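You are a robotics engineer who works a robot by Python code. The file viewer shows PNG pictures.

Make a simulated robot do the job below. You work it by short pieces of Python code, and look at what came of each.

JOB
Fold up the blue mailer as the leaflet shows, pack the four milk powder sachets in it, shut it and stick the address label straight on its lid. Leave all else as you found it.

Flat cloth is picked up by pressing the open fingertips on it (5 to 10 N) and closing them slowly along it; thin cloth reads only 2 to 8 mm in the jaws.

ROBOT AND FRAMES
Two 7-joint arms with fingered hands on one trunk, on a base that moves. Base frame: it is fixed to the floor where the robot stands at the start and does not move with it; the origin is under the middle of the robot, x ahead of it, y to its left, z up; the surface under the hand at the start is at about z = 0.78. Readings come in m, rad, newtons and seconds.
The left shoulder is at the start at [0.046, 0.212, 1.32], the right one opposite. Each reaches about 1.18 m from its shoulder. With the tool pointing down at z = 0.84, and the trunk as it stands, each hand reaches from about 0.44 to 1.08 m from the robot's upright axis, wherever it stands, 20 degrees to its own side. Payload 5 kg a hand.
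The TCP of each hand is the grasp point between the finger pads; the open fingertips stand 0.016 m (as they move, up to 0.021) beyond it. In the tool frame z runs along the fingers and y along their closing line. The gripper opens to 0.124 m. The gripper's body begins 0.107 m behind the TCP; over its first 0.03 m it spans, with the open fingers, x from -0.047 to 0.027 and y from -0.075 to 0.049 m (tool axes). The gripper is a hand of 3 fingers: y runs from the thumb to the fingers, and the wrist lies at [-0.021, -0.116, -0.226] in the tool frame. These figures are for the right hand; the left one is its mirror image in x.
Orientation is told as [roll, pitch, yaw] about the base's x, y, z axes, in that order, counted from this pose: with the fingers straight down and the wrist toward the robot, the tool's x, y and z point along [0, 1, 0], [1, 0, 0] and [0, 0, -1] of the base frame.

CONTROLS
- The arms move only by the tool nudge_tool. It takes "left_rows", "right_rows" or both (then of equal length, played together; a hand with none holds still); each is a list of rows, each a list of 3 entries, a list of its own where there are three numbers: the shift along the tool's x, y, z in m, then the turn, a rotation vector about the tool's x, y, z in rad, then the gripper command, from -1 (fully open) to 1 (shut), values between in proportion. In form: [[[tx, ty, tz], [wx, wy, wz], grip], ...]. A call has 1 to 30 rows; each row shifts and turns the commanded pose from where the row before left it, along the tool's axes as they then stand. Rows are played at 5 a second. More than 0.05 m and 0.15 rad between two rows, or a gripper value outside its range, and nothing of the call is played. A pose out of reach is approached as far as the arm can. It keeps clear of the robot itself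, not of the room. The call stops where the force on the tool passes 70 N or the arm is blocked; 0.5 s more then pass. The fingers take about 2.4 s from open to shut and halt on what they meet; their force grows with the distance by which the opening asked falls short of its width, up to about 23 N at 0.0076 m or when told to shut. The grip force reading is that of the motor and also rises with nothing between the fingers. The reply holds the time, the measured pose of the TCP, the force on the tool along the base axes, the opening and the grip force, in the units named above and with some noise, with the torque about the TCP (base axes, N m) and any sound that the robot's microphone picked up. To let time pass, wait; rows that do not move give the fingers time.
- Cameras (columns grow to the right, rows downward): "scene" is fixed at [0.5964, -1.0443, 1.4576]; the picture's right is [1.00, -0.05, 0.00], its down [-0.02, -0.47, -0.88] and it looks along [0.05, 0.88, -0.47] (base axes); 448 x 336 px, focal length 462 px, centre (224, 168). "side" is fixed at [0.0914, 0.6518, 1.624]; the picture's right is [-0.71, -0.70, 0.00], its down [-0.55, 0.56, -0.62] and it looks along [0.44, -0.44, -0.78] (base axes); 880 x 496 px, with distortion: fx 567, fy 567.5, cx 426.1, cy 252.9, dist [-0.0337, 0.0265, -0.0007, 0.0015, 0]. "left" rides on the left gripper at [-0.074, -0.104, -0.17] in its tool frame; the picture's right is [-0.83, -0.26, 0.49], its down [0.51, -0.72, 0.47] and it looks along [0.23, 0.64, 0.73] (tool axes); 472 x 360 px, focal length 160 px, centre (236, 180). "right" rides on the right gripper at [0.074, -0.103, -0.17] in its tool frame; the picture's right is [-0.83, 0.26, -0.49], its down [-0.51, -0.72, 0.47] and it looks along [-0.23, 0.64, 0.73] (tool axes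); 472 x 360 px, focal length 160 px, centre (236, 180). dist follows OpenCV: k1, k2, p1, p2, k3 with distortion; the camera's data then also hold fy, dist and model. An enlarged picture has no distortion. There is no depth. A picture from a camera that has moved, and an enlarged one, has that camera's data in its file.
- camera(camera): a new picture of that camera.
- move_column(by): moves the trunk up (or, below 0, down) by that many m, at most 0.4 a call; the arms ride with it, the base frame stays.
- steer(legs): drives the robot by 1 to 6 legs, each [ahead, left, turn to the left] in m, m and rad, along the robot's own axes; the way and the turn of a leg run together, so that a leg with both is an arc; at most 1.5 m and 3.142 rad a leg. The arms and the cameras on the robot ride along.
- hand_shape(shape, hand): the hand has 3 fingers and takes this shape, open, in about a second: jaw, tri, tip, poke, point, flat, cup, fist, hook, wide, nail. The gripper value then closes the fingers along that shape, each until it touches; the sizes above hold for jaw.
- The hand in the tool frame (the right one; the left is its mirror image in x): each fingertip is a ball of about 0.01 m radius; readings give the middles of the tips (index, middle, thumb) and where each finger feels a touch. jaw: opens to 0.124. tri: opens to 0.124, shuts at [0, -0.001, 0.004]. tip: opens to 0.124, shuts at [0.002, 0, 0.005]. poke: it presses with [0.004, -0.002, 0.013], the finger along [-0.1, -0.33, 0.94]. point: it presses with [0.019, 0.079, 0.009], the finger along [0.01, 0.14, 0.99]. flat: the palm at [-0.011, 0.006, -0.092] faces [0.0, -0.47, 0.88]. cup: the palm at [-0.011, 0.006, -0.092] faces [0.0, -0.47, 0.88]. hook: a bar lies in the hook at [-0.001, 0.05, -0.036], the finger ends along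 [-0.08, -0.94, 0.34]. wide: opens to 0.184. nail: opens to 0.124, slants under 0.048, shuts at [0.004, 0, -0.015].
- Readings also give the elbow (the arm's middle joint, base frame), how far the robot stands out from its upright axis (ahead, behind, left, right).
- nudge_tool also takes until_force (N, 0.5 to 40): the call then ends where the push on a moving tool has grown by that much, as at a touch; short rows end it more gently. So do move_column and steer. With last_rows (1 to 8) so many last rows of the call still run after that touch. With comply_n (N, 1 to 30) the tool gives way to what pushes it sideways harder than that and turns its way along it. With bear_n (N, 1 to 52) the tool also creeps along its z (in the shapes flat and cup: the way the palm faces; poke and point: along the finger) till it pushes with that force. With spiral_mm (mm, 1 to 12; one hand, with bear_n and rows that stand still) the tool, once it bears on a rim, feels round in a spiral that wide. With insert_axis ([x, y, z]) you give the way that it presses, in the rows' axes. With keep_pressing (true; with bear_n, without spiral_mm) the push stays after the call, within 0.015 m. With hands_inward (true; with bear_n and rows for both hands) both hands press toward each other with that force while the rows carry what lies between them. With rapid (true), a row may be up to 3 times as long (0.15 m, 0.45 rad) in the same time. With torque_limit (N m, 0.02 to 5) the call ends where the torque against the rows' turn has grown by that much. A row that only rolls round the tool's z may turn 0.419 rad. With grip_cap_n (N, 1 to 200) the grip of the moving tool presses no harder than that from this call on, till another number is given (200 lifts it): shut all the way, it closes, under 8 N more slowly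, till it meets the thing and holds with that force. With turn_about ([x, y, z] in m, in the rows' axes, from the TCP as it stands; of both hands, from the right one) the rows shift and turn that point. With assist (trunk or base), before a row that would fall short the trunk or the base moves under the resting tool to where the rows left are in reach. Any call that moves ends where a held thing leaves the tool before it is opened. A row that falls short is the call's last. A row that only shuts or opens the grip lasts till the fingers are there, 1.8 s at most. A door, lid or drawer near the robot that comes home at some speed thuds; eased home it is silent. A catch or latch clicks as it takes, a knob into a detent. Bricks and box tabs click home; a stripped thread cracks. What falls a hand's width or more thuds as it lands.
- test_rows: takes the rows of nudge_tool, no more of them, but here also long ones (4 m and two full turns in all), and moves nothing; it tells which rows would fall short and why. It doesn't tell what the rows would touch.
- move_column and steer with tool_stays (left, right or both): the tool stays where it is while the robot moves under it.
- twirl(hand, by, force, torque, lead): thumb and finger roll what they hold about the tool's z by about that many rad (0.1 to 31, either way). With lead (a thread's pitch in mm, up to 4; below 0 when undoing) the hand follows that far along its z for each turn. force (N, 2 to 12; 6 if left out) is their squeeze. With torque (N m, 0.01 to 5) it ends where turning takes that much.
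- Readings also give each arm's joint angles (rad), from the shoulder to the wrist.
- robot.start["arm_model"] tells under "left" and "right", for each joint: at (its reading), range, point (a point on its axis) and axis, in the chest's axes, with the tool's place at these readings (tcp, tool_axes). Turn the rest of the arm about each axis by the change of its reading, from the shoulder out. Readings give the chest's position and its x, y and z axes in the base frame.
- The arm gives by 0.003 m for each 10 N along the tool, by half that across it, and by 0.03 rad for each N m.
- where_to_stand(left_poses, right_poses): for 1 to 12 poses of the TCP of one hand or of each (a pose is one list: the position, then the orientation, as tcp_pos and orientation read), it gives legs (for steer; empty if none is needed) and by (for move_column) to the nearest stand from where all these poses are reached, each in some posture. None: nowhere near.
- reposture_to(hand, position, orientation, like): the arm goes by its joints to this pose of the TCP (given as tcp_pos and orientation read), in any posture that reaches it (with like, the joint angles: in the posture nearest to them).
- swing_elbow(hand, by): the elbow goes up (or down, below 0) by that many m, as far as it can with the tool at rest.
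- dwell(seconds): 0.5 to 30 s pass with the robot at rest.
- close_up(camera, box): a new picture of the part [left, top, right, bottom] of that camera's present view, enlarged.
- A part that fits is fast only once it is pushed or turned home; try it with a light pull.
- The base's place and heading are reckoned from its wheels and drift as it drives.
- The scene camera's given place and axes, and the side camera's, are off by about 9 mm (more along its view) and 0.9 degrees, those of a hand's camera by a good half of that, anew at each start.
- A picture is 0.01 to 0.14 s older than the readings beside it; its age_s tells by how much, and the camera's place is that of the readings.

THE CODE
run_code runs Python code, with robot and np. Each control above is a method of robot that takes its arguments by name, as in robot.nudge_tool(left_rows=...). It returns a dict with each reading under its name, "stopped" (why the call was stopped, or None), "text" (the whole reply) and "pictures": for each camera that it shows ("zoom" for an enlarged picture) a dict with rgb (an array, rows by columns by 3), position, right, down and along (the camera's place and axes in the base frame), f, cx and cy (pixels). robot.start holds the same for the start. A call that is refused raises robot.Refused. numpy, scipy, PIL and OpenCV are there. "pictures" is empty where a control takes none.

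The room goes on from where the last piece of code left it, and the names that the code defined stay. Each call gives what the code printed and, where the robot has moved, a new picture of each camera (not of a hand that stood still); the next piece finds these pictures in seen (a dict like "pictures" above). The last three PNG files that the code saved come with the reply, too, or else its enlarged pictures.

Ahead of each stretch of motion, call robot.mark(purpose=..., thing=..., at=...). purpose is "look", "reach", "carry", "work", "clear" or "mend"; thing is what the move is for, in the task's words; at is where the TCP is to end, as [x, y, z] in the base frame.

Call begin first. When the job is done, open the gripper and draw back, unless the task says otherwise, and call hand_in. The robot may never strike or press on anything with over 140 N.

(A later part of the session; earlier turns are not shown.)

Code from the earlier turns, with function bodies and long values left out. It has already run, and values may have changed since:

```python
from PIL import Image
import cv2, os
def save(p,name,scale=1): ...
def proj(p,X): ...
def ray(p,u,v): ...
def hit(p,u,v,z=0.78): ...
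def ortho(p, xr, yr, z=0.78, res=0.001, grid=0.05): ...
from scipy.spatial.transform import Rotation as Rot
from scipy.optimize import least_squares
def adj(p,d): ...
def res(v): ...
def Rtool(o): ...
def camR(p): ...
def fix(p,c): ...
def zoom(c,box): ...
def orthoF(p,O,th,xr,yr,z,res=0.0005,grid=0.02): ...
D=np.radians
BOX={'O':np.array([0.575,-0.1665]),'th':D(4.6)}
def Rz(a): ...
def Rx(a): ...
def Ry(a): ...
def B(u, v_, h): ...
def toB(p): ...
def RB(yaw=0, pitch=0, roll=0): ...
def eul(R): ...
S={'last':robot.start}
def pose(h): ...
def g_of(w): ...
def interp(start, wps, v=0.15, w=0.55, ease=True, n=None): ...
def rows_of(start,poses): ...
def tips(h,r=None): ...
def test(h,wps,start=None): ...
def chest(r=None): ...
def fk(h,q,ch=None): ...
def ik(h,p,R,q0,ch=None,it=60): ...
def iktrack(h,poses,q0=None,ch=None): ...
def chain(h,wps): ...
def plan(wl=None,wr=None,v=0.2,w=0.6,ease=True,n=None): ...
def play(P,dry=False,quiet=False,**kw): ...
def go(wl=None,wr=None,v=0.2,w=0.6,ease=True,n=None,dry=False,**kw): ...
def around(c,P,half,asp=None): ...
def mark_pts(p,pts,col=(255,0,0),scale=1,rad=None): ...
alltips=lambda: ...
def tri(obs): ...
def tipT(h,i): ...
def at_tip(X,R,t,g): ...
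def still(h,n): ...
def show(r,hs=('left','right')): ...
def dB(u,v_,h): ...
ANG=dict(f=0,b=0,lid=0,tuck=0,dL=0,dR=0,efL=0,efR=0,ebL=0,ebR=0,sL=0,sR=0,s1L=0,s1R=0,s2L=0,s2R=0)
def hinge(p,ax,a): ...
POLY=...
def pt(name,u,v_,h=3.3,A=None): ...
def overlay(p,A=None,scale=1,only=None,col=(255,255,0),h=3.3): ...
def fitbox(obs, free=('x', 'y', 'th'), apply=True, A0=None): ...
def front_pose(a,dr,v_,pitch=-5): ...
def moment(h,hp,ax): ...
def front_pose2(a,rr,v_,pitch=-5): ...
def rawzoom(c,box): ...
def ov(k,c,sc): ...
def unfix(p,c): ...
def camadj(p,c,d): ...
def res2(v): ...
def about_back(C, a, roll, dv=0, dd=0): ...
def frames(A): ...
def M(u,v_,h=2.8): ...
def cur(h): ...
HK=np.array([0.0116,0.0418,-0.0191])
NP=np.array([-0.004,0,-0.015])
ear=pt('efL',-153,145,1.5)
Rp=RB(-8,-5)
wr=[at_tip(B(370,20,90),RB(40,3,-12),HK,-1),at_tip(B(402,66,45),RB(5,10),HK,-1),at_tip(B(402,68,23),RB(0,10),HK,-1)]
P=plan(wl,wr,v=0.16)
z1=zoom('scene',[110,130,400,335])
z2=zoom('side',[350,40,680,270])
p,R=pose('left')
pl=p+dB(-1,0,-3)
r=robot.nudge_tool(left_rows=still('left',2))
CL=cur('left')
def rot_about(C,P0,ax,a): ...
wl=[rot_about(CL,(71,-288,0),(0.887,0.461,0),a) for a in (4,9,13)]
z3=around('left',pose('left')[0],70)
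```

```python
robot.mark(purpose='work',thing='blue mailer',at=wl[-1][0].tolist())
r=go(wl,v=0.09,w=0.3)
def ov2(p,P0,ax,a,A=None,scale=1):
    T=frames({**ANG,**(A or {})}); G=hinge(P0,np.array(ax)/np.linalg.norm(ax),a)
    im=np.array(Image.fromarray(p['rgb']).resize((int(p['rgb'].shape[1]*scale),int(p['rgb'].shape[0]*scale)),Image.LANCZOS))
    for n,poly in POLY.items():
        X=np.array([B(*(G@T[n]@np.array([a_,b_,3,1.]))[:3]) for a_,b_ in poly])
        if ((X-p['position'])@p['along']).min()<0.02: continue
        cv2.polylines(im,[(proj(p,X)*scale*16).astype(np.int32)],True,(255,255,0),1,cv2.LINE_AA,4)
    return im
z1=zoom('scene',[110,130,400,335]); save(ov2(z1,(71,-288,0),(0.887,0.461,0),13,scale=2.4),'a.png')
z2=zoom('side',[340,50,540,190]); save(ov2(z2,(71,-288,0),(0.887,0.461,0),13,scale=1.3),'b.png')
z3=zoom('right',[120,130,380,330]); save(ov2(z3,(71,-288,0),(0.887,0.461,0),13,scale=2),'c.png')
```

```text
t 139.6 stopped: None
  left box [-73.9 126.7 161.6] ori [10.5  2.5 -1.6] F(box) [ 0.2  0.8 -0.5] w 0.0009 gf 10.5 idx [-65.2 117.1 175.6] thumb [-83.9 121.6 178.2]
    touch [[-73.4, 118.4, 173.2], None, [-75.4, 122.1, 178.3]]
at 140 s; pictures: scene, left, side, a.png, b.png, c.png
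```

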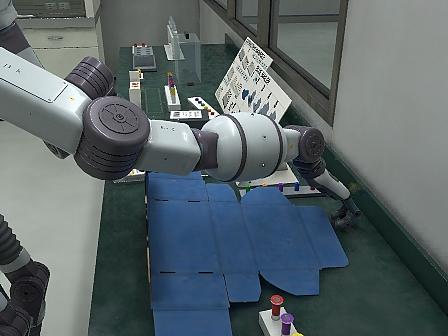

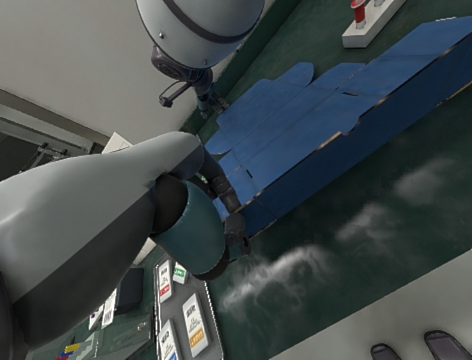

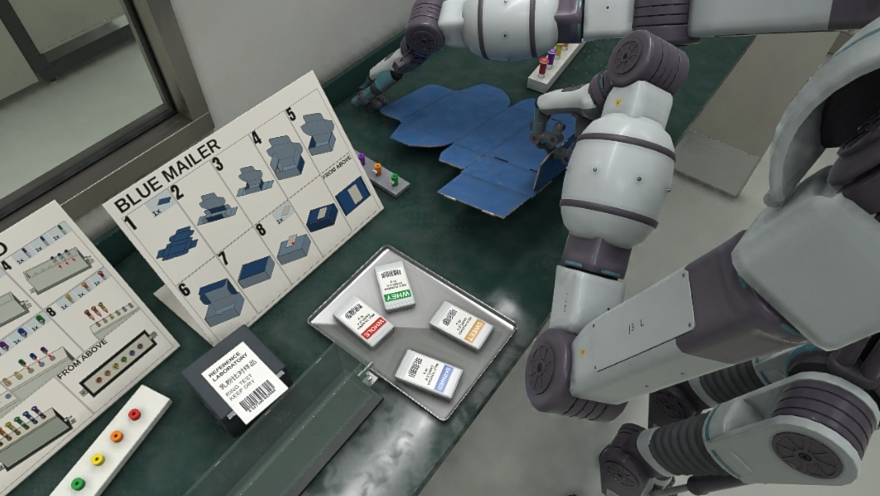

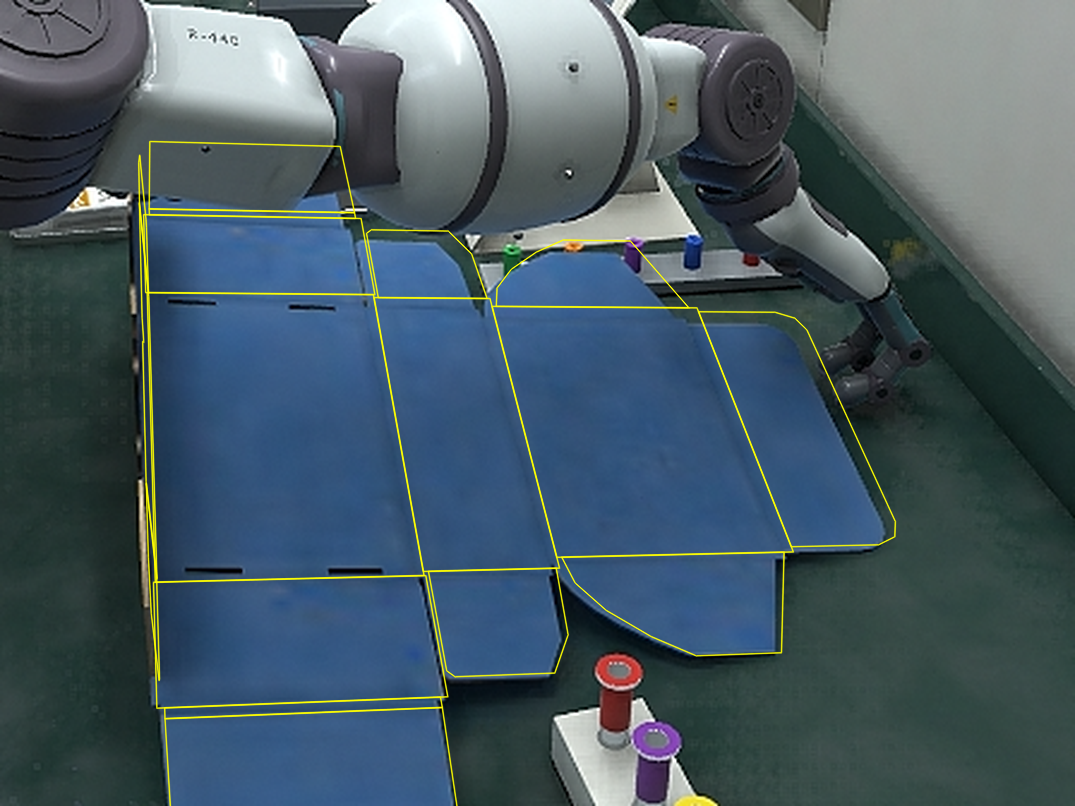

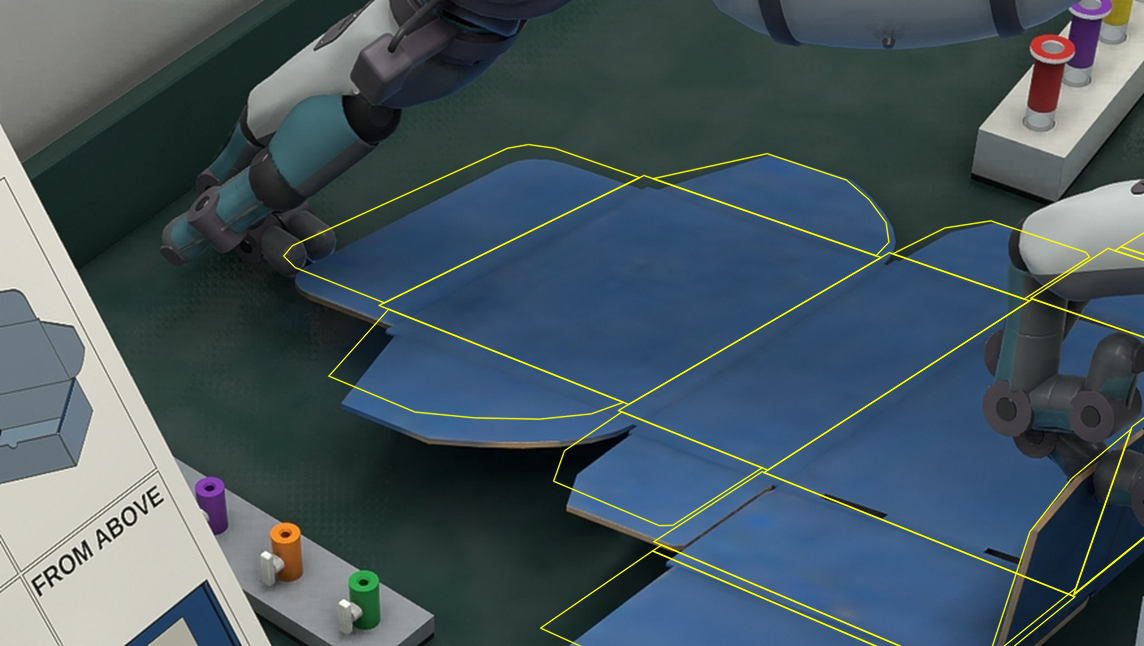

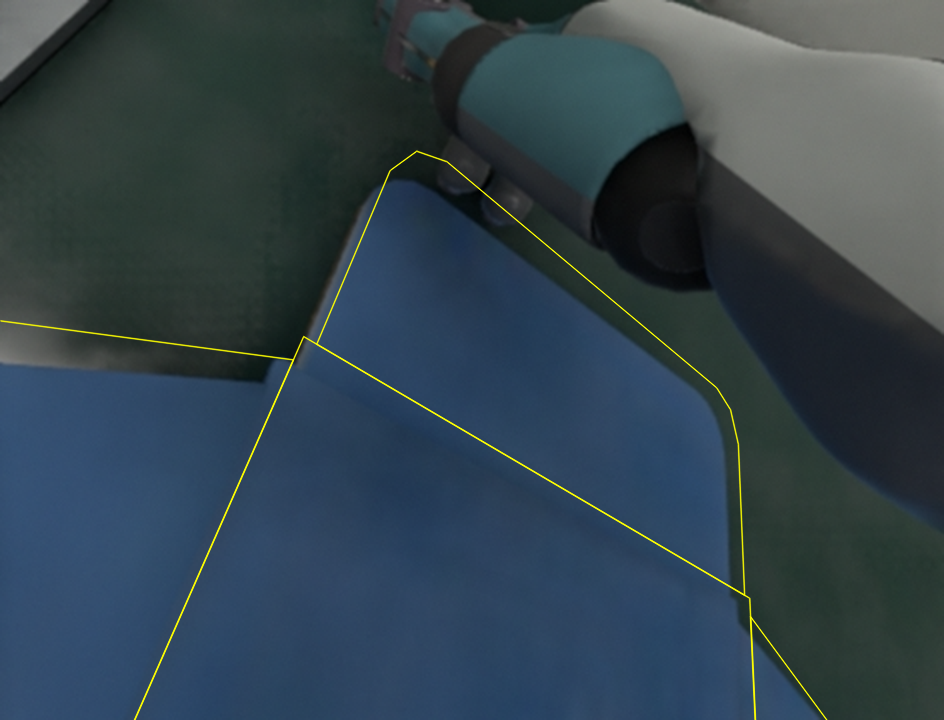

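```python
ob=[(z2,1.3,M(274,181),(342,404)),(z2,1.3,M(305,109),(386,331)),(z2,1.3,M(274,-181),(767,156)),(z2,1.3,M(139,189),(567,507)),(z1,2.4,M(41,114),(312,308)),(z1,2.4,M(-40,114),(192,302)),(z1,2.4,M(-40,-114),(214,570)),(z1,2.4,M(41,-114),(355,571)),(z1,2.4,M(274,181),(620,254)),(z1,2.4,M(274,-181),(775,652)),(z3,2,M(299,109),(265,381))]
def fit6(ob):
    def f(x):
        Q=Rot.from_rotvec(x[3:]/300).as_matrix(); out=[]
        for p,sc_,X,uv in ob:
            Xw=B(*(Q@np.array(X)+x[:3])); out+=list((proj(p,Xw)-np.array(uv)/sc_)*((Xw-p['position'])@p['along'])/p['f']*1000)
        return out
    s=least_squares(f,np.zeros(6)); print(np.round(s.fun,1)); Q=Rot.from_rotvec(s.x[3:]/300).as_matrix()
    return lambda *X: Q@np.array(X)+s.x[:3]
G=fit6(ob)
for v_ in (87,70,45,-87): print(v_,G(382,v_,0.5).round(1))
print([toB(t).round(1) for t in tips('right')])
```

```text
[-1.4  0.5  0.4 -0.5  2.   0.4 -0.6 -1.   1.2 -0.6  0.6  1.9  0.   0.4
  1.  -1.5 -1.6 -0.6  0.4  0.6 -1.1  1.1]
87 [377.4  86.   32.4]
70 [377.4  69.2  29.6]
45 [377.5  44.6  25.3]
-87 [377.9 -85.5   2.9]
[array([400.6,  68.7,  24.2]), array([403.8,  43.4,  15.2]), array([422.7, 119.7,  51. ])]
at 140 s; pictures: none, as the robot has not moved
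```

```python
Rh=RB(0,10,-8)
wl=[rot_about(CL,(71,-288,0),(0.887,0.461,0),15.3)]*2
wr=[at_tip(B(394,68,19),Rh,HK,-1),at_tip(B(365,68,19),Rh,HK,-1)]
robot.mark(purpose='reach',thing='lid of the mailer',at=wr[-1][0].tolist())
r=go(wl[:1],wr[:1],n=4,ease=False)
r=go(None,wr[1:],v=0.05)
print([toB(t).round(1) for t in tips('right')])
z1=around('scene',tips('right')[0],45); save(z1,'a.png',2)
z2=around('side',tips('right')[0],60); save(z2,'b.png',1.3)
z3=zoom('right',[120,130,380,330]); save(z3,'c.png',2)
```

```text
t 140.9 stopped: None
  left box [-70.4 122.1 178.1] ori [12.5  3.8 -1.8] F(box) [-0.6 -0.1 -1.3] w 0.0009 gf 10.1 idx [-61.5 111.9 191.6] thumb [-80.1 116.4 194.7]
    touch [[-70.4, 112.6, 189.9], None, [-72.0, 116.2, 193.8]]
  right box [349.   53.8   8.9] ori [-7.9 10.1  6.6] F(box) [ 0.1  0.9 -0.4] w 0.0397 gf 0.0 idx [393.6  67.8  19.8] thumb [414.1 122.7  39.5]
t 142.4 stopped: None
  right box [319.8  53.7  10.7] ori [-8.  10.1  6.5] F(box) [-0.5  0.1 -0.4] w 0.0397 gf 0.0 idx [364.4  67.7  21.6] thumb [385.2 122.5  41.1]
[array([364.4,  67.7,  21.6]), array([368.3,  41.6,  16.1]), array([385.2, 122.5,  41.1])]
at 142 s; pictures: scene, right, left, side, a.png, b.png, c.png
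```

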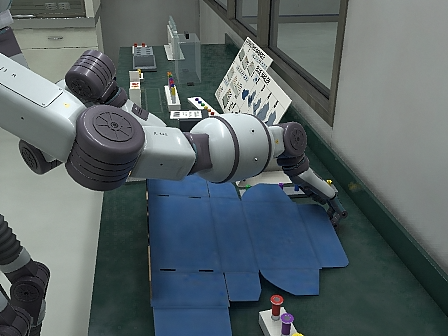

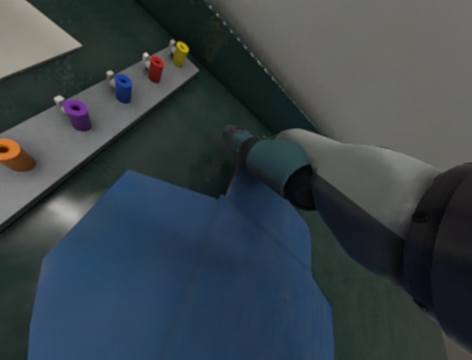

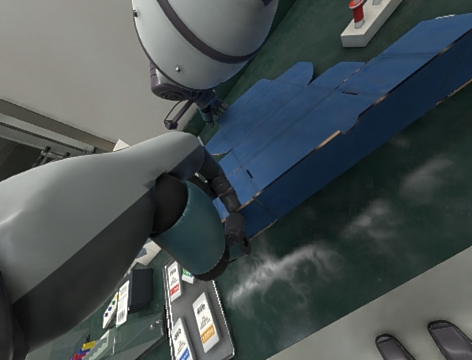

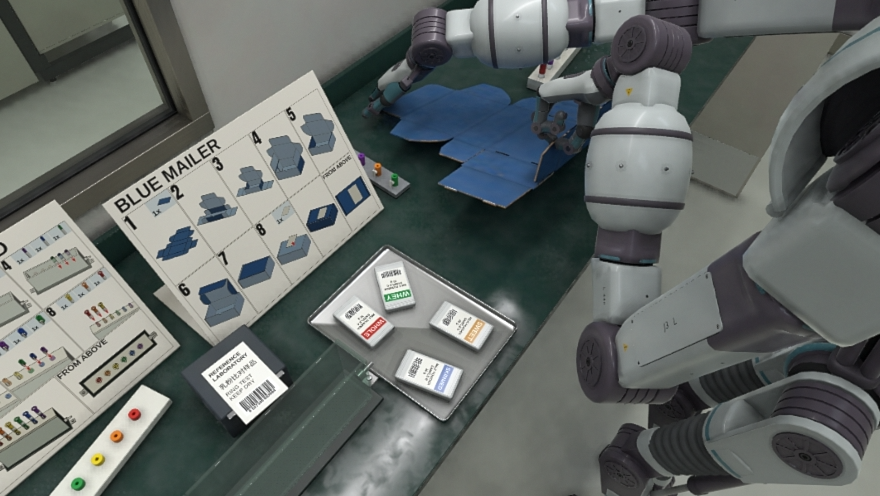

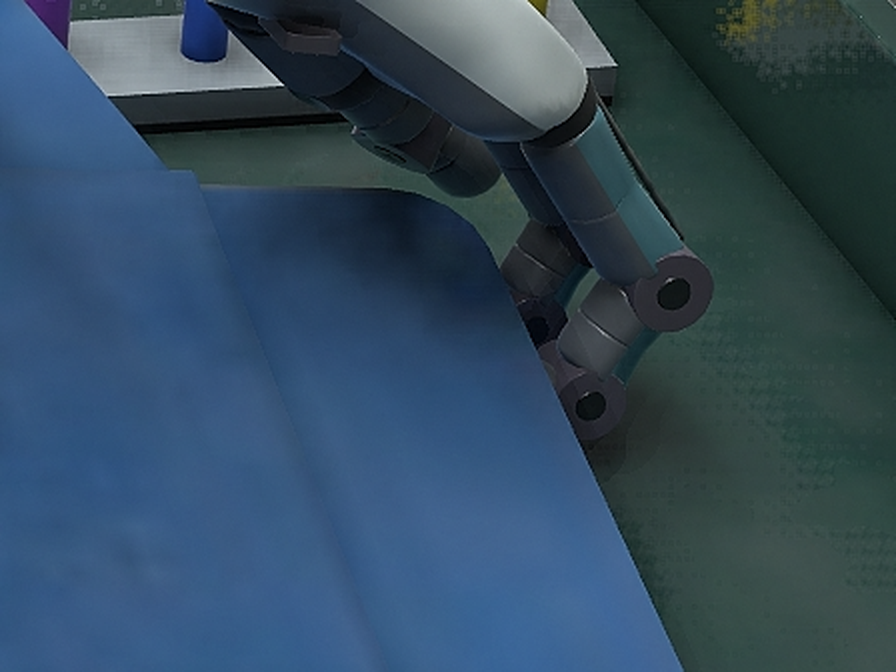

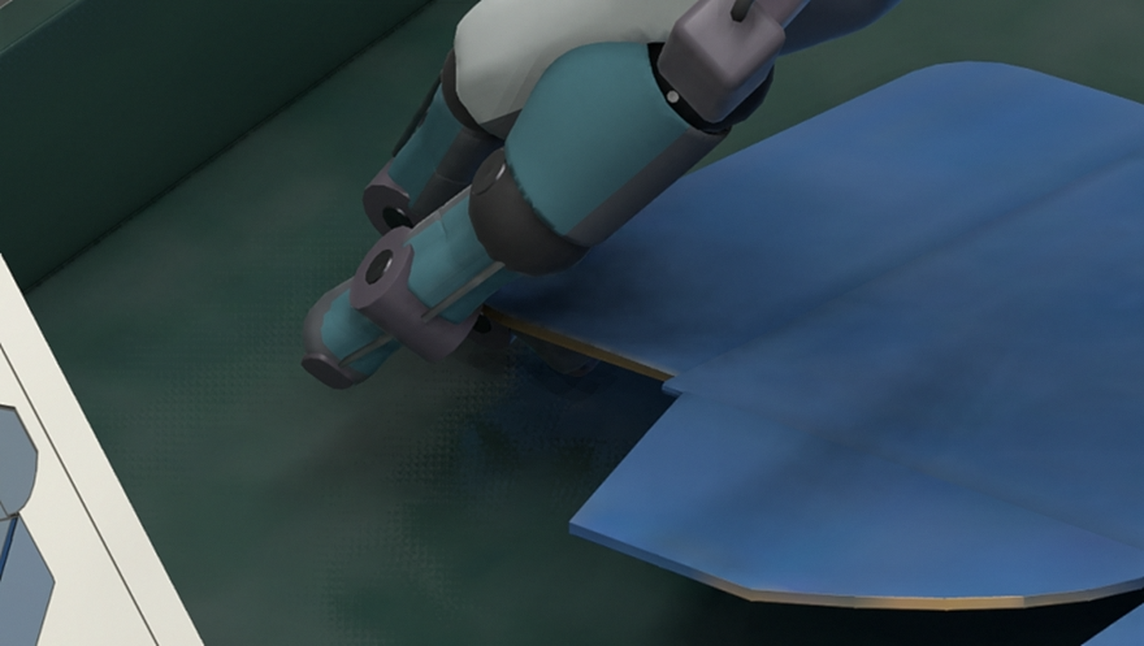

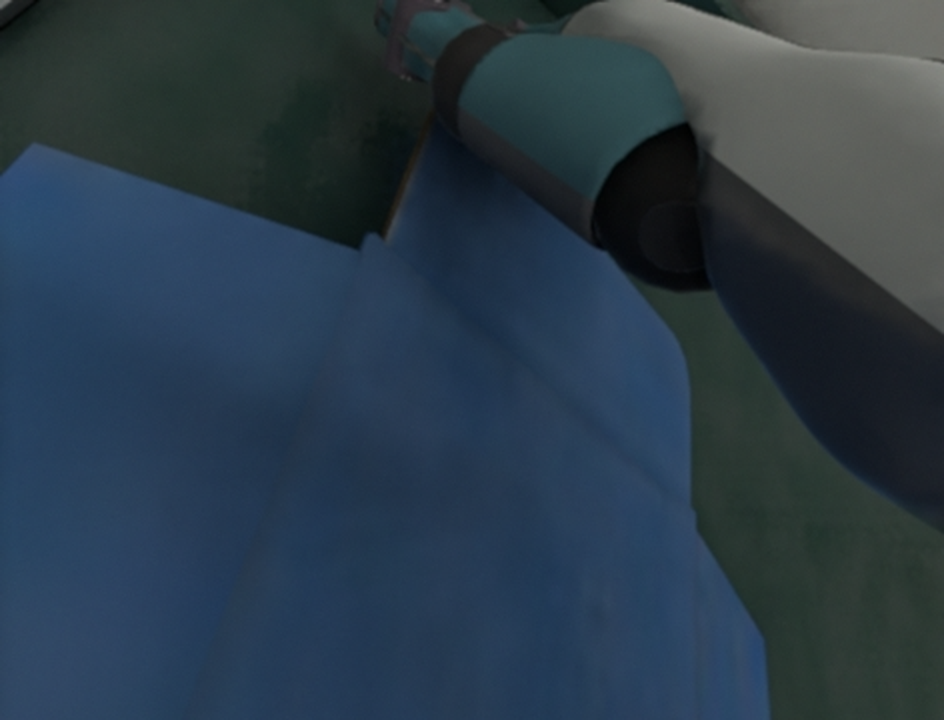

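```python
Cend=rot_about(CL,(-76,0,0),(0,-1,0),3.3)
mid=rot_about(CL,(71,-288,0),(0.887,0.461,0),7)
robot.mark(purpose='carry',thing='blue mailer',at=Cend[0].tolist())
r=go([mid,Cend],v=0.09,w=0.3); show(r,('right',))
g4=g_of(0.04)
robot.mark(purpose='reach',thing='left wing of the mailer',at=B(-8,248,5).tolist())
wl=[(Cend[0],Cend[1],g_of(0.028)),(B(-88,152,95),RB(-14,-6),g4),(B(-30,222,92),RB(-60,-3),g4),(B(-8,248,35),RB(-88,-0.7),g4),(B(-8,248,10),RB(-90,-0.7),g4)]
P=plan(wl,v=0.16); play(P,dry=True)
z1=zoom('scene',[110,130,400,335]); save(ov2(z1,(-76,0,0),(0,-1,0),3.8,scale=2.4),'a.png')
z2=zoom('side',[350,40,680,270]); save(ov2(z2,(-76,0,0),(0,-1,0),3.8,scale=1.3),'b.png')
```

```text
t 144.6 stopped: None
  left box [-88.8 148.3  59.2] ori [ 0.4 -8.3 -1.7] F(box) [-0.4  0.4 -0.5] w 0.0009 gf 10.1 idx [-82.7 141.8  76. ] thumb [-101.4  146.6   74.7]
    touch [[-90.4, 143.4, 71.9], None, [-93.4, 146.5, 74.5]]
t 144.6 stopped: None
  right box [319.9  54.   11. ] ori [-8.1 10.2  6.6] F(box) [ 0.1  0.2 -0.5] w 0.0397 gf 0.0 idx [364.5  68.1  21.8] thumb [385.2 123.   41.2]
    touch [[374.0, 70.7, 31.9], None, None]
rows 18 ['every row is in reach', 'left fingertips at the last pose, as now bent (base frame): [[0.505, 0.081, 0.805], [0.522, 0.096, 0.861], [0.506, 0.101, 0.807]]']
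at 145 s; pictures: scene, left, side, a.png, b.png
```

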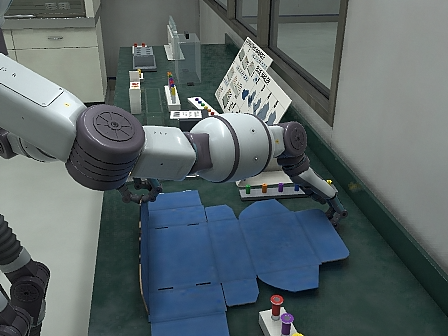

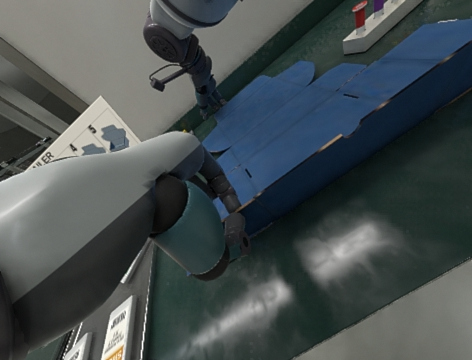

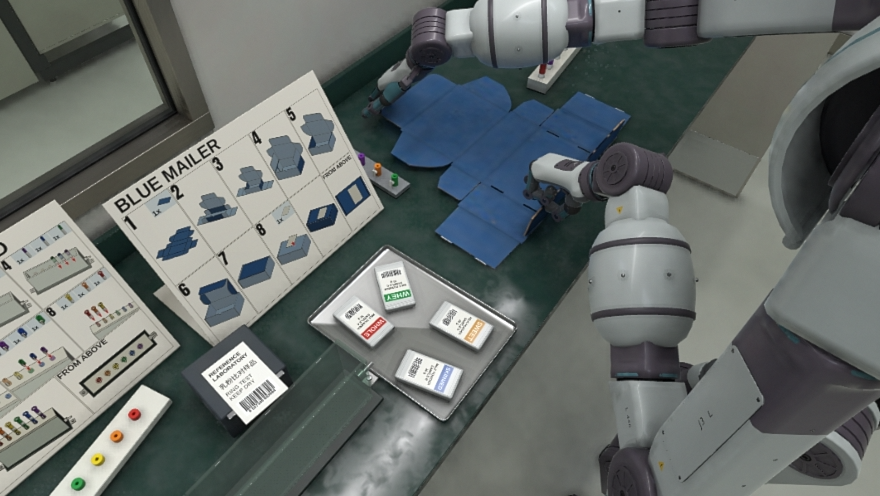

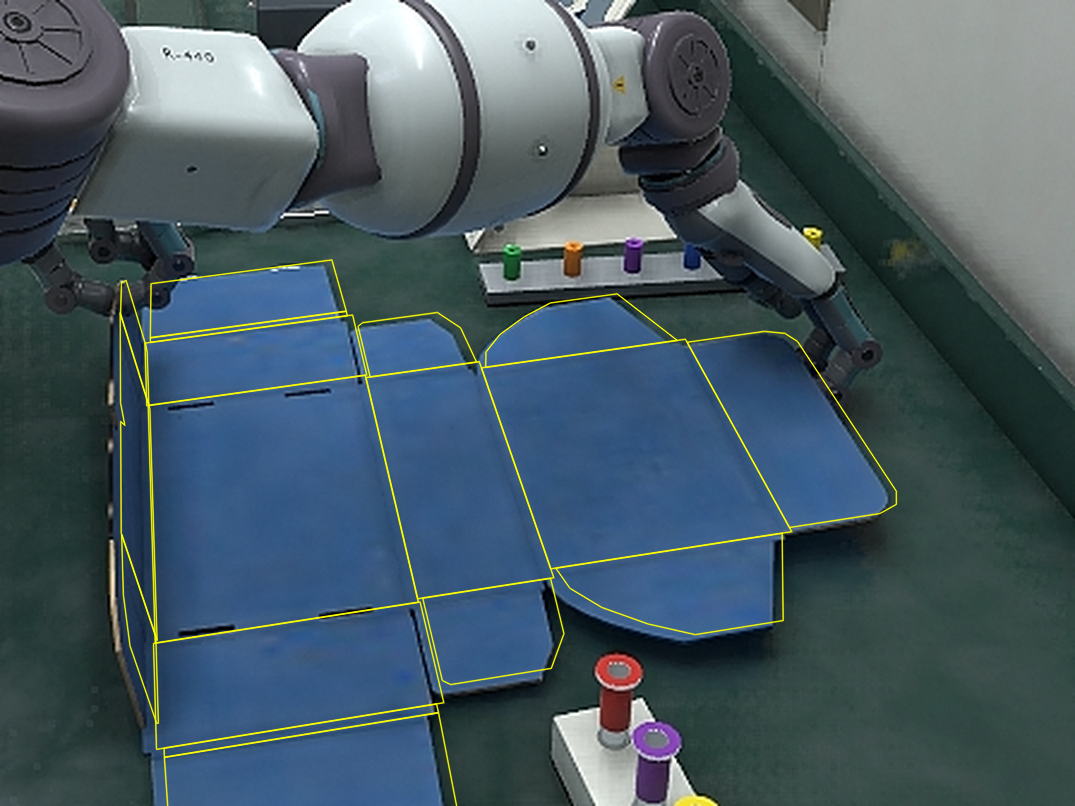

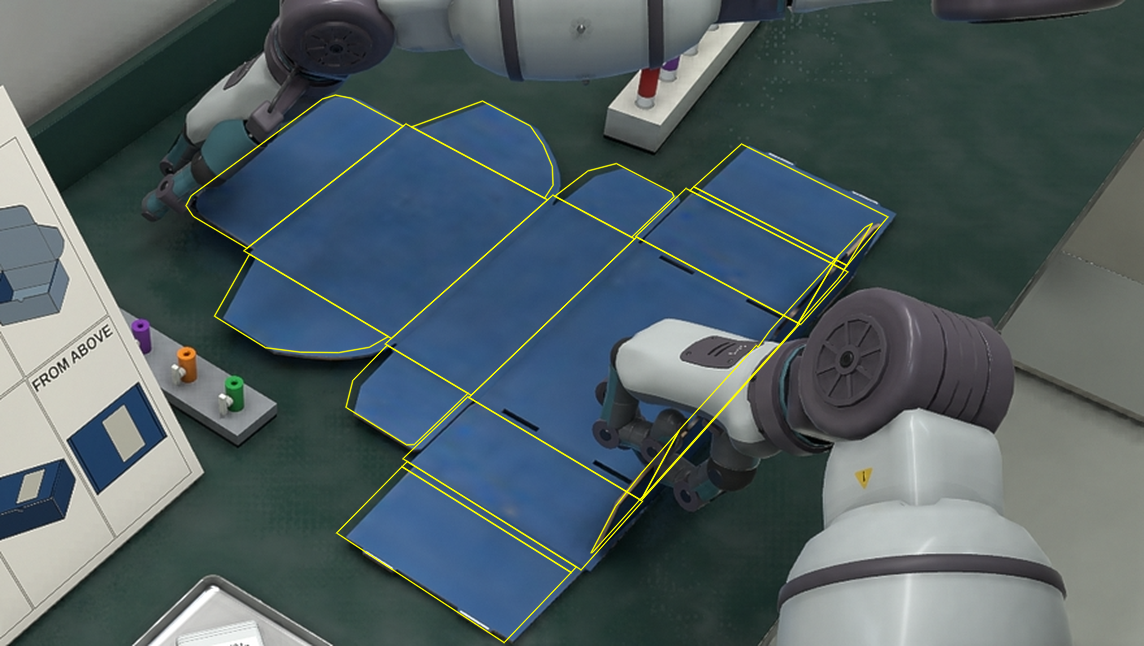

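```python
r=play(P); show(r,('right',))
r=robot.nudge_tool(left_rows=still('left',5),bear_n=18,keep_pressing=True); show(r); print(r['left_wrist_torque'],r['left_elbow'])
z1=zoom('scene',[110,130,400,335]); save(overlay(z1,{'b':5.5},scale=2.4),'a.png')
z2=zoom('side',[350,40,680,270]); save(overlay(z2,{'b':5.5},scale=1.3),'b.png')
```

```text
t 148.7 stopped: None
  left box [ -8.3 249.   10.3] ori [  0.1  -1.  -83.5] F(box) [-0.5 -0.8 -0.4] w 0.04 gf 0.1 idx [-13.2 219.3  25.8] thumb [-11.7 280.   26. ]
t 148.7 stopped: None
  right box [319.9  54.   11. ] ori [-8.1 10.1  6.6] F(box) [ 1.1 -0.  -0.1] w 0.0397 gf 0.1 idx [364.1  67.9  21.8] thumb [385.1 123.   41.3]
    touch [[372.9, 69.7, 32.3], None, None]
t 150.2 stopped: None
  left box [ -8.5 247.1  -3.6] ori [  0.3  -1.1 -83.4] F(box) [-0.4  2.5 21.4] w 0.041 gf 0.1 idx [-13.  218.5  13. ] thumb [-11.5 278.6  13. ]
    touch [[-17.8, 222.6, 2.8], None, [-12.0, 278.8, 2.6]]
  right box [320.5  53.5   8.9] ori [-8.  10.2  6.6] F(box) [ 0.1  0.2 -1.2] w 0.0397 gf 0.0 idx [364.7  67.3  19.7] thumb [385.7 122.3  39.3]
    touch [[370.9, 68.4, 29.1], None, None]
   {'left_mean force': [-0.3, 1.35, 10.71], 'left_still pressing with': 18, 'right_mean force': [-0.09, 0.3, -0.63]}
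[0.08, 0.11, 0.09] [0.1843, 0.5007, 1.0207]
at 150 s; pictures: scene, left, side, a.png, b.png
```

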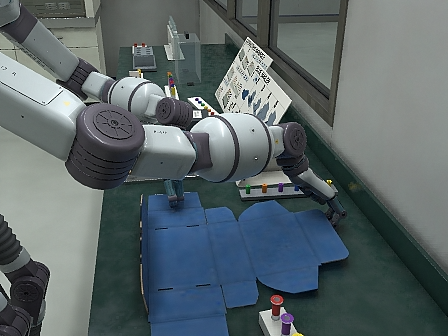

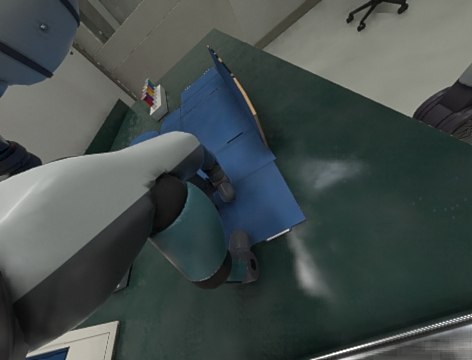

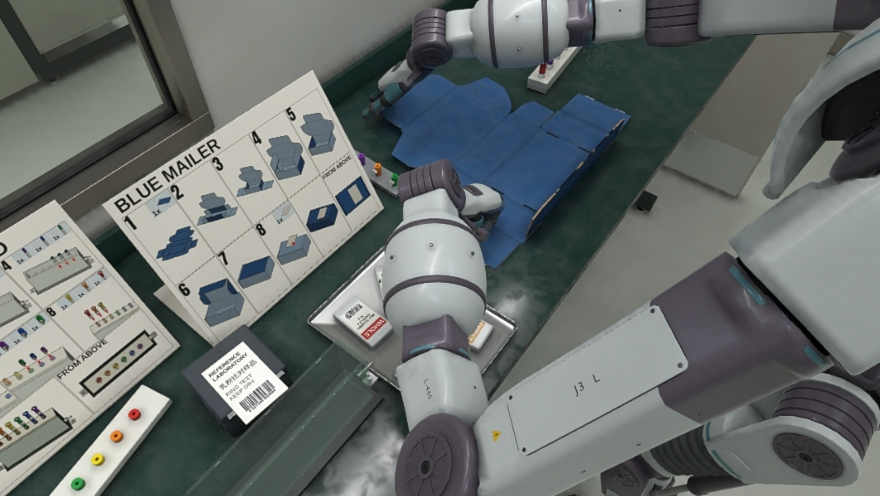

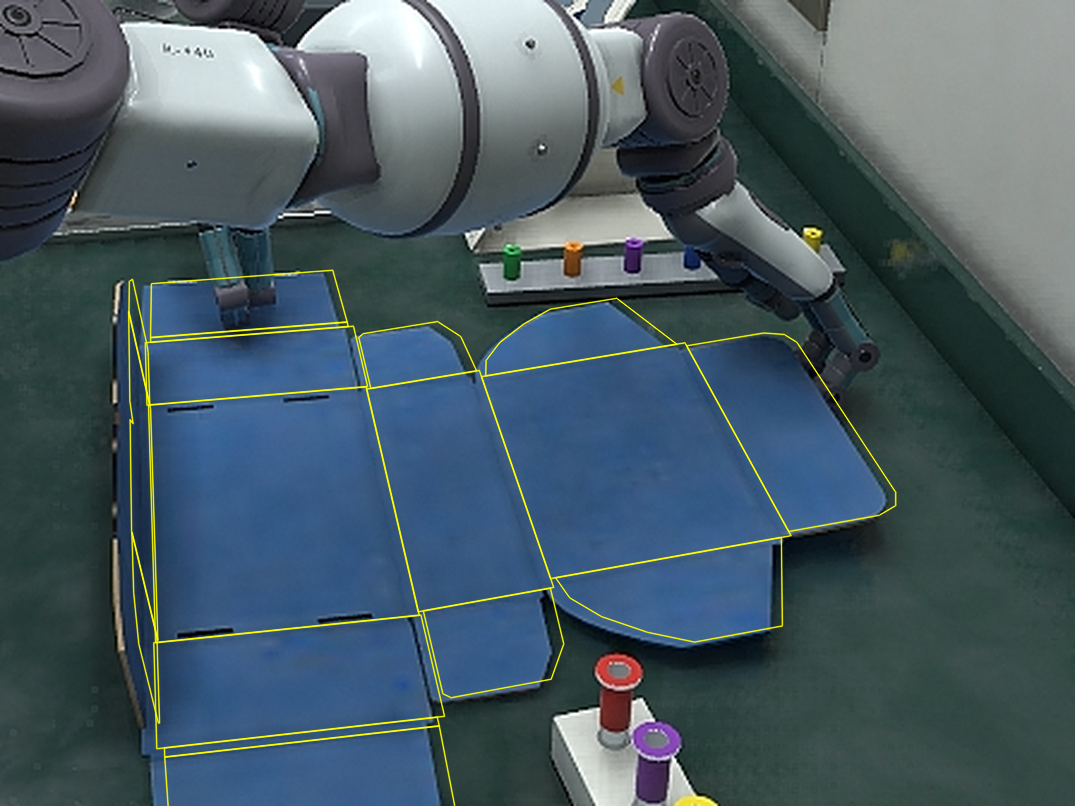

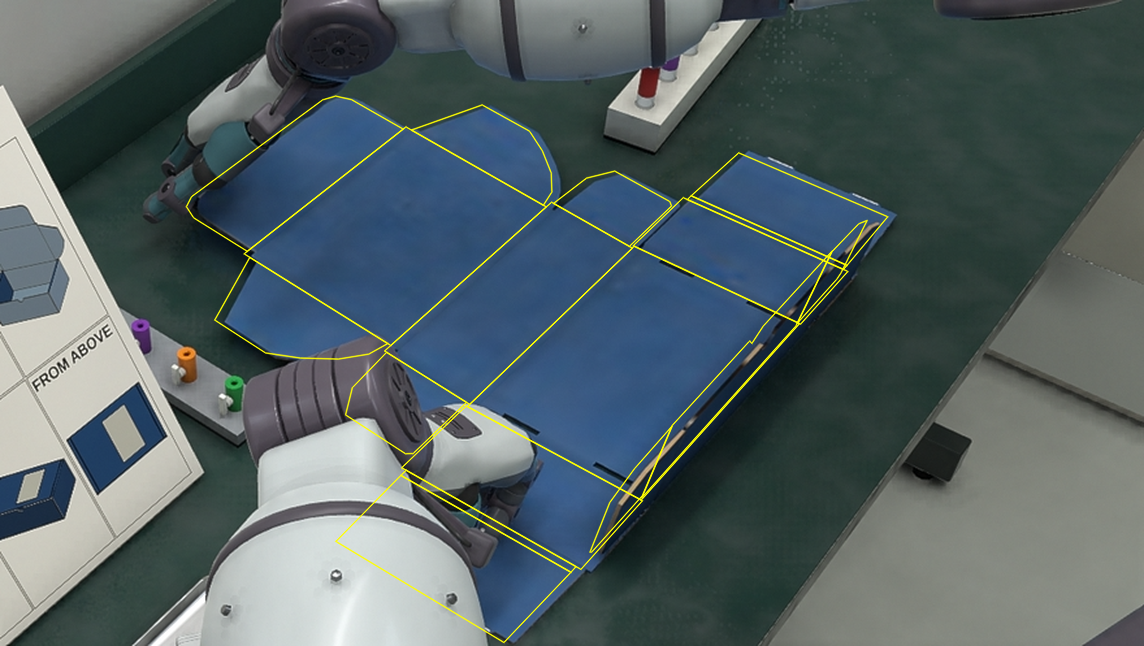

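```python
fitbox([(z1,2.4,'floor',M(-40,-114),(205,633)),(z1,2.4,'floor',M(41,-114),(345,618)),(z1,2.4,'floor',M(-40,114),(190,409)),(z1,2.4,'floor',M(41,114),(306,398)),(z2,1.3,'s2R',M(-71,-287),(896,214)),(z2,1.3,'s2R',M(71,-287),(748,152)),(z2,1.3,'s2L',M(-71,287),(512,643)),(z2,1.3,'dL',M(274,181),(222,323)),(z1,2.4,'dR',M(274,-181),(771,632))],free=('x','y','th','b'),A0={'b':5})
show(S['last'],('right',))
def hook_pose(a,d,v_,yaw,pitch,roll=-8):
    X=(76.4+d*np.cos(D(a))+12*np.sin(D(a)),v_,2+d*np.sin(D(a))-12*np.cos(D(a)))
    return at_tip(B(*X),RB(yaw,pitch,roll),HK,-1)
ARC=[(12,293,70,0,10),(20,291,70,0,9),(32,289,70,0,6),(45,287,68,0,3),(60,286,64,3,0),(75,285,55,12,-2),(90,283,35,28,-3),(103,280,15,45,-3),(115,278,0,60,-2),(126,276,-12,72,0),(136,275,-20,80,0)]
wr=[hook_pose(*x) for x in ARC]
q=np.array(S['last']['right_joint angles']); st=cur('right')
for x,w_ in zip(ARC,wr):
    o=iktrack('right',interp(st,[w_],ease=False),q); q=o[-1][0]; st=w_; print(x[0],q.round(2),round(max(e for _,e in o),4),fk('right',q)[2][[3,5]].round(2).tolist())
print(robot.test_rows(right_rows=rows_of(cur('right'),wr))['text'].split('\n')[0])
```

```text
fit {'x': -6.5, 'y': -3.8, 'th': -0.0, 'b': 5.2} res mm [ 0.8  0.6  1.   0.8  0.7 -0.   1.3  0.7  0.2  3.6 -1.1  1.9  1.6  1.1
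  1.2 -0.2  0.6  0.3] O [ 0.5395 -0.1582] th 6.44
t 150.2 stopped: None
  right box [327.4  56.5   8.9] ori [-8.  10.2  6.6] F(box) [ 0.1  0.2 -1.2] w 0.0397 gf 0.0 idx [371.5  70.3  19.7] thumb [392.6 125.4  39.3]
    touch [[377.8, 71.5, 29.1], None, None]
   {'left_mean force': [-0.3, 1.35, 10.71], 'left_still pressing with': 18, 'right_mean force': [-0.09, 0.3, -0.63]}
12 [ 1.25  0.31 -1.29  1.07  0.69 -1.12  0.66] 0.0 [[0.43, -0.33, 1.14], [0.78, -0.06, 1.06]]
20 [ 1.26  0.37 -1.28  1.19  0.69 -1.19  0.71] 0.0 [[0.43, -0.35, 1.15], [0.76, -0.07, 1.1]]
32 [ 1.28  0.45 -1.27  1.4   0.66 -1.27  0.79] 0.0 [[0.42, -0.39, 1.17], [0.72, -0.07, 1.15]]
45 [ 1.28  0.54 -1.25  1.61  0.63 -1.35  0.87] 0.0 [[0.4, -0.43, 1.18], [0.67, -0.08, 1.19]]
60 [ 1.28  0.66 -1.23  1.85  0.62 -1.41  0.9 ] 0.0 [[0.38, -0.48, 1.19], [0.61, -0.1, 1.23]]
75 [ 1.27  0.8  -1.22  2.06  0.67 -1.35  0.83] 0.0 [[0.34, -0.53, 1.21], [0.54, -0.14, 1.26]]
90 [ 1.24  1.01 -1.2   2.21  0.82 -1.14  0.58] 0.0 [[0.27, -0.6, 1.23], [0.49, -0.21, 1.27]]
103 [ 1.23  1.17 -1.23  2.26  1.06 -0.91  0.2 ] 0.0 [[0.21, -0.64, 1.26], [0.46, -0.27, 1.26]]
115 [ 1.22  1.27 -1.27  2.26  1.32 -0.81 -0.23] 0.0 [[0.17, -0.66, 1.28], [0.45, -0.31, 1.24]]
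126 [ 1.2   1.32 -1.31  2.26  1.49 -0.81 -0.57] 0.0 [[0.15, -0.67, 1.29], [0.44, -0.33, 1.22]]
136 [ 1.15  1.35 -1.34  2.25  1.58 -0.78 -0.81] 0.0 [[0.14, -0.67, 1.29], [0.42, -0.35, 1.19]]
every row is in reach
at 150 s; pictures: scene, side
```

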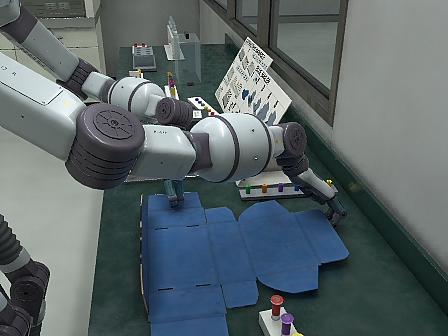

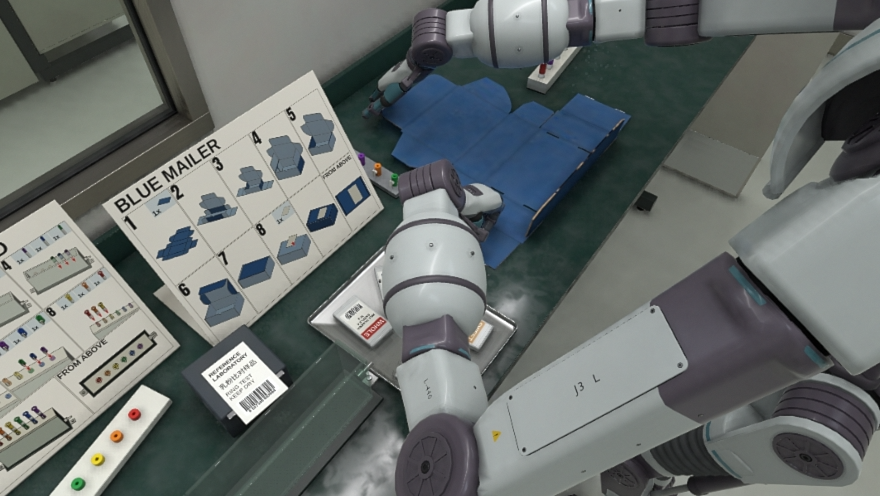

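```python
ARC=[(12,293,70,0,10),(20,291,70,0,9),(35,289,70,0,6),(50,287,69,0,3),(63,286,68,4,0),(76,285,66,11,-2),(90,283,63,20,-3),(103,280,60,30,-3),(115,278,57,40,-2),(126,276,55,48,0),(136,275,53,55,0)]
wr=[hook_pose(*x) for x in ARC]
print(robot.test_rows(right_rows=rows_of(cur('right'),wr))['text'].split('\n')[0])
robot.mark(purpose='work',thing='back wall and lid of the mailer',at=wr[3][0].tolist())
r=go(None,wr[:4],v=0.13); print(moment('right',(76,0,2),(0,-1,0))); show(r,('left',))
z1=zoom('scene',[110,90,400,335]); save(overlay(z1,{'b':50},scale=2.4),'a.png')
z2=zoom('side',[350,0,680,250]); save(overlay(z2,{'b':50},scale=1.3),'b.png')
```

```text
every row is in reach
t 153.6 stopped: None
  right box [227.8  54.5 199.2] ori [-8.1  2.9  6.2] F(box) [ 0.4 -1.  -0.1] w 0.04 gf 0.0 idx [270.8  69.2 215.2] thumb [289.  123.1 237.5]
    touch [[263.0, 70.0, 218.3], None, None]
   {'left_still pressing with': 18}
0.104
t 153.6 stopped: None
  left box [ -0.6 249.8  -2.4] ori [  0.3  -1.3 -83.4] F(box) [-2.4  2.4 16.2] w 0.0412 gf 0.0 idx [ -3.8 220.8  13.1] thumb [ -3.6 281.2  14.1]
    touch [[-10.3, 225.6, 3.0], None, [-3.6, 281.4, 2.4]]
   {'left_still pressing with': 18}
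at 154 s; pictures: scene, right, side, a.png, b.png
```

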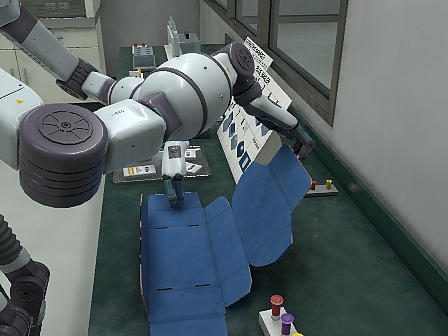

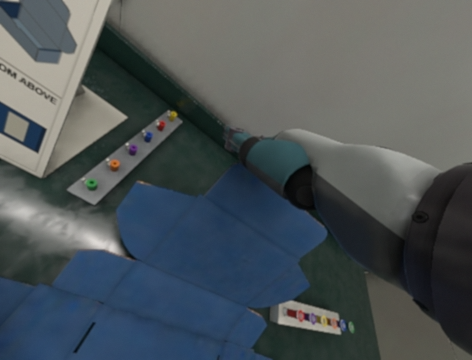

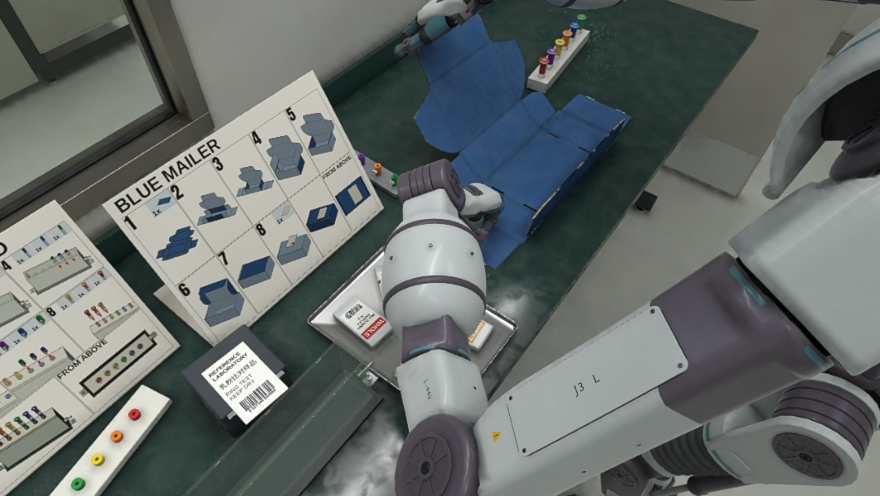

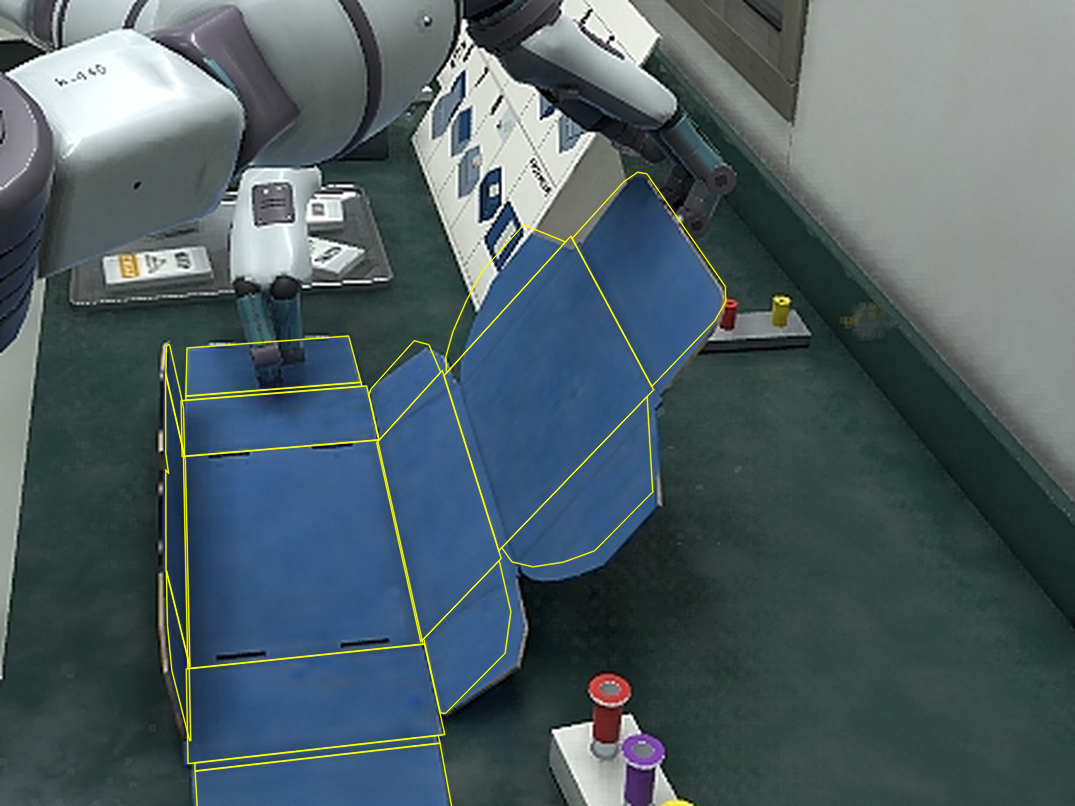

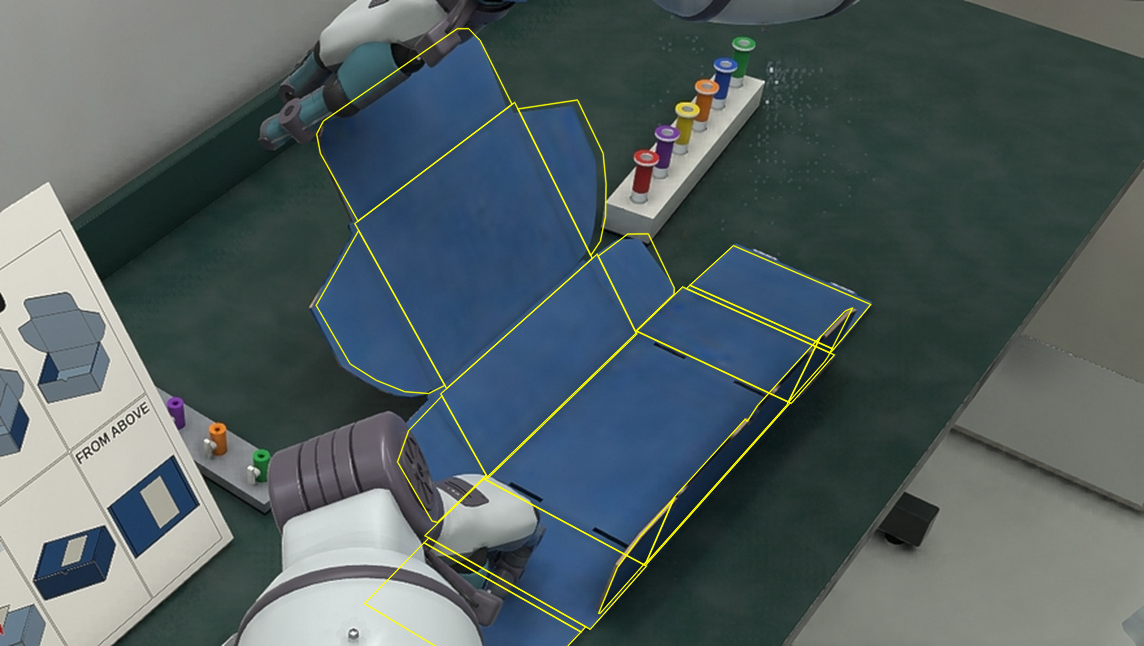

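```python
fitbox([(z1,2.4,'dR',M(274,-181),(660,505)),(z1,2.4,'ebR',M(139,-189),(521,668)),(z1,2.4,'b',M(157,-117),(519,568)),(z2,1.3,'dL',M(274,181),(311,308)),(z2,1.3,'dR',M(274,-181),(572,105)),(z1,2.4,'lid',M(305,-109),(663,407))],free=('b','lid'),A0={'b':41,'lid':10})
robot.mark(purpose='work',thing='back wall and lid of the mailer',at=wr[8][0].tolist())
r=go(None,wr[4:9],v=0.14); print(moment('right',(76,0,2),(0,-1,0))); show(r,('left',))
z1=zoom('scene',[90,90,380,335]); save(overlay(z1,{'b':105,'lid':12,'tuck':6},scale=2.4),'a.png')
z2=zoom('side',[380,0,710,250]); save(overlay(z2,{'b':105,'lid':12,'tuck':6},scale=1.3),'b.png')
```

```text
fit {'b': 37.6, 'lid': 15.9} res mm [ 1.6 -1.5 -0.4 -2.6  0.3  2.6 -1.7  1.9 -2.6  0.8 -1.4 -5.1] O [ 0.5395 -0.1582] th 6.44
t 156.7 stopped: None
  right box [-52.5  20.6 240.4] ori [-8.  -2.6 46.4] F(box) [ 0.6 -0.8  0.1] w 0.04 gf 0.0 idx [-30.3  58.4 260.4] thumb [-52.8 110.  284.5]
    touch [[-36.2, 57.4, 249.9], None, None]
   {'left_still pressing with': 18}
0.164
t 156.7 stopped: None
  left box [ -1.3 250.   -4.6] ori [  0.3  -0.9 -83.4] F(box) [ 0.   1.1 17.3] w 0.0386 gf 0.9 idx [ -5.2 223.9  12.3] thumb [ -5.  276.8  14. ]
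    touch [[-11.3, 230.1, 3.5], None, [-3.3, 278.0, 2.5]]
   {'left_still pressing with': 18}
at 157 s; pictures: scene, right, side, a.png, b.png
```

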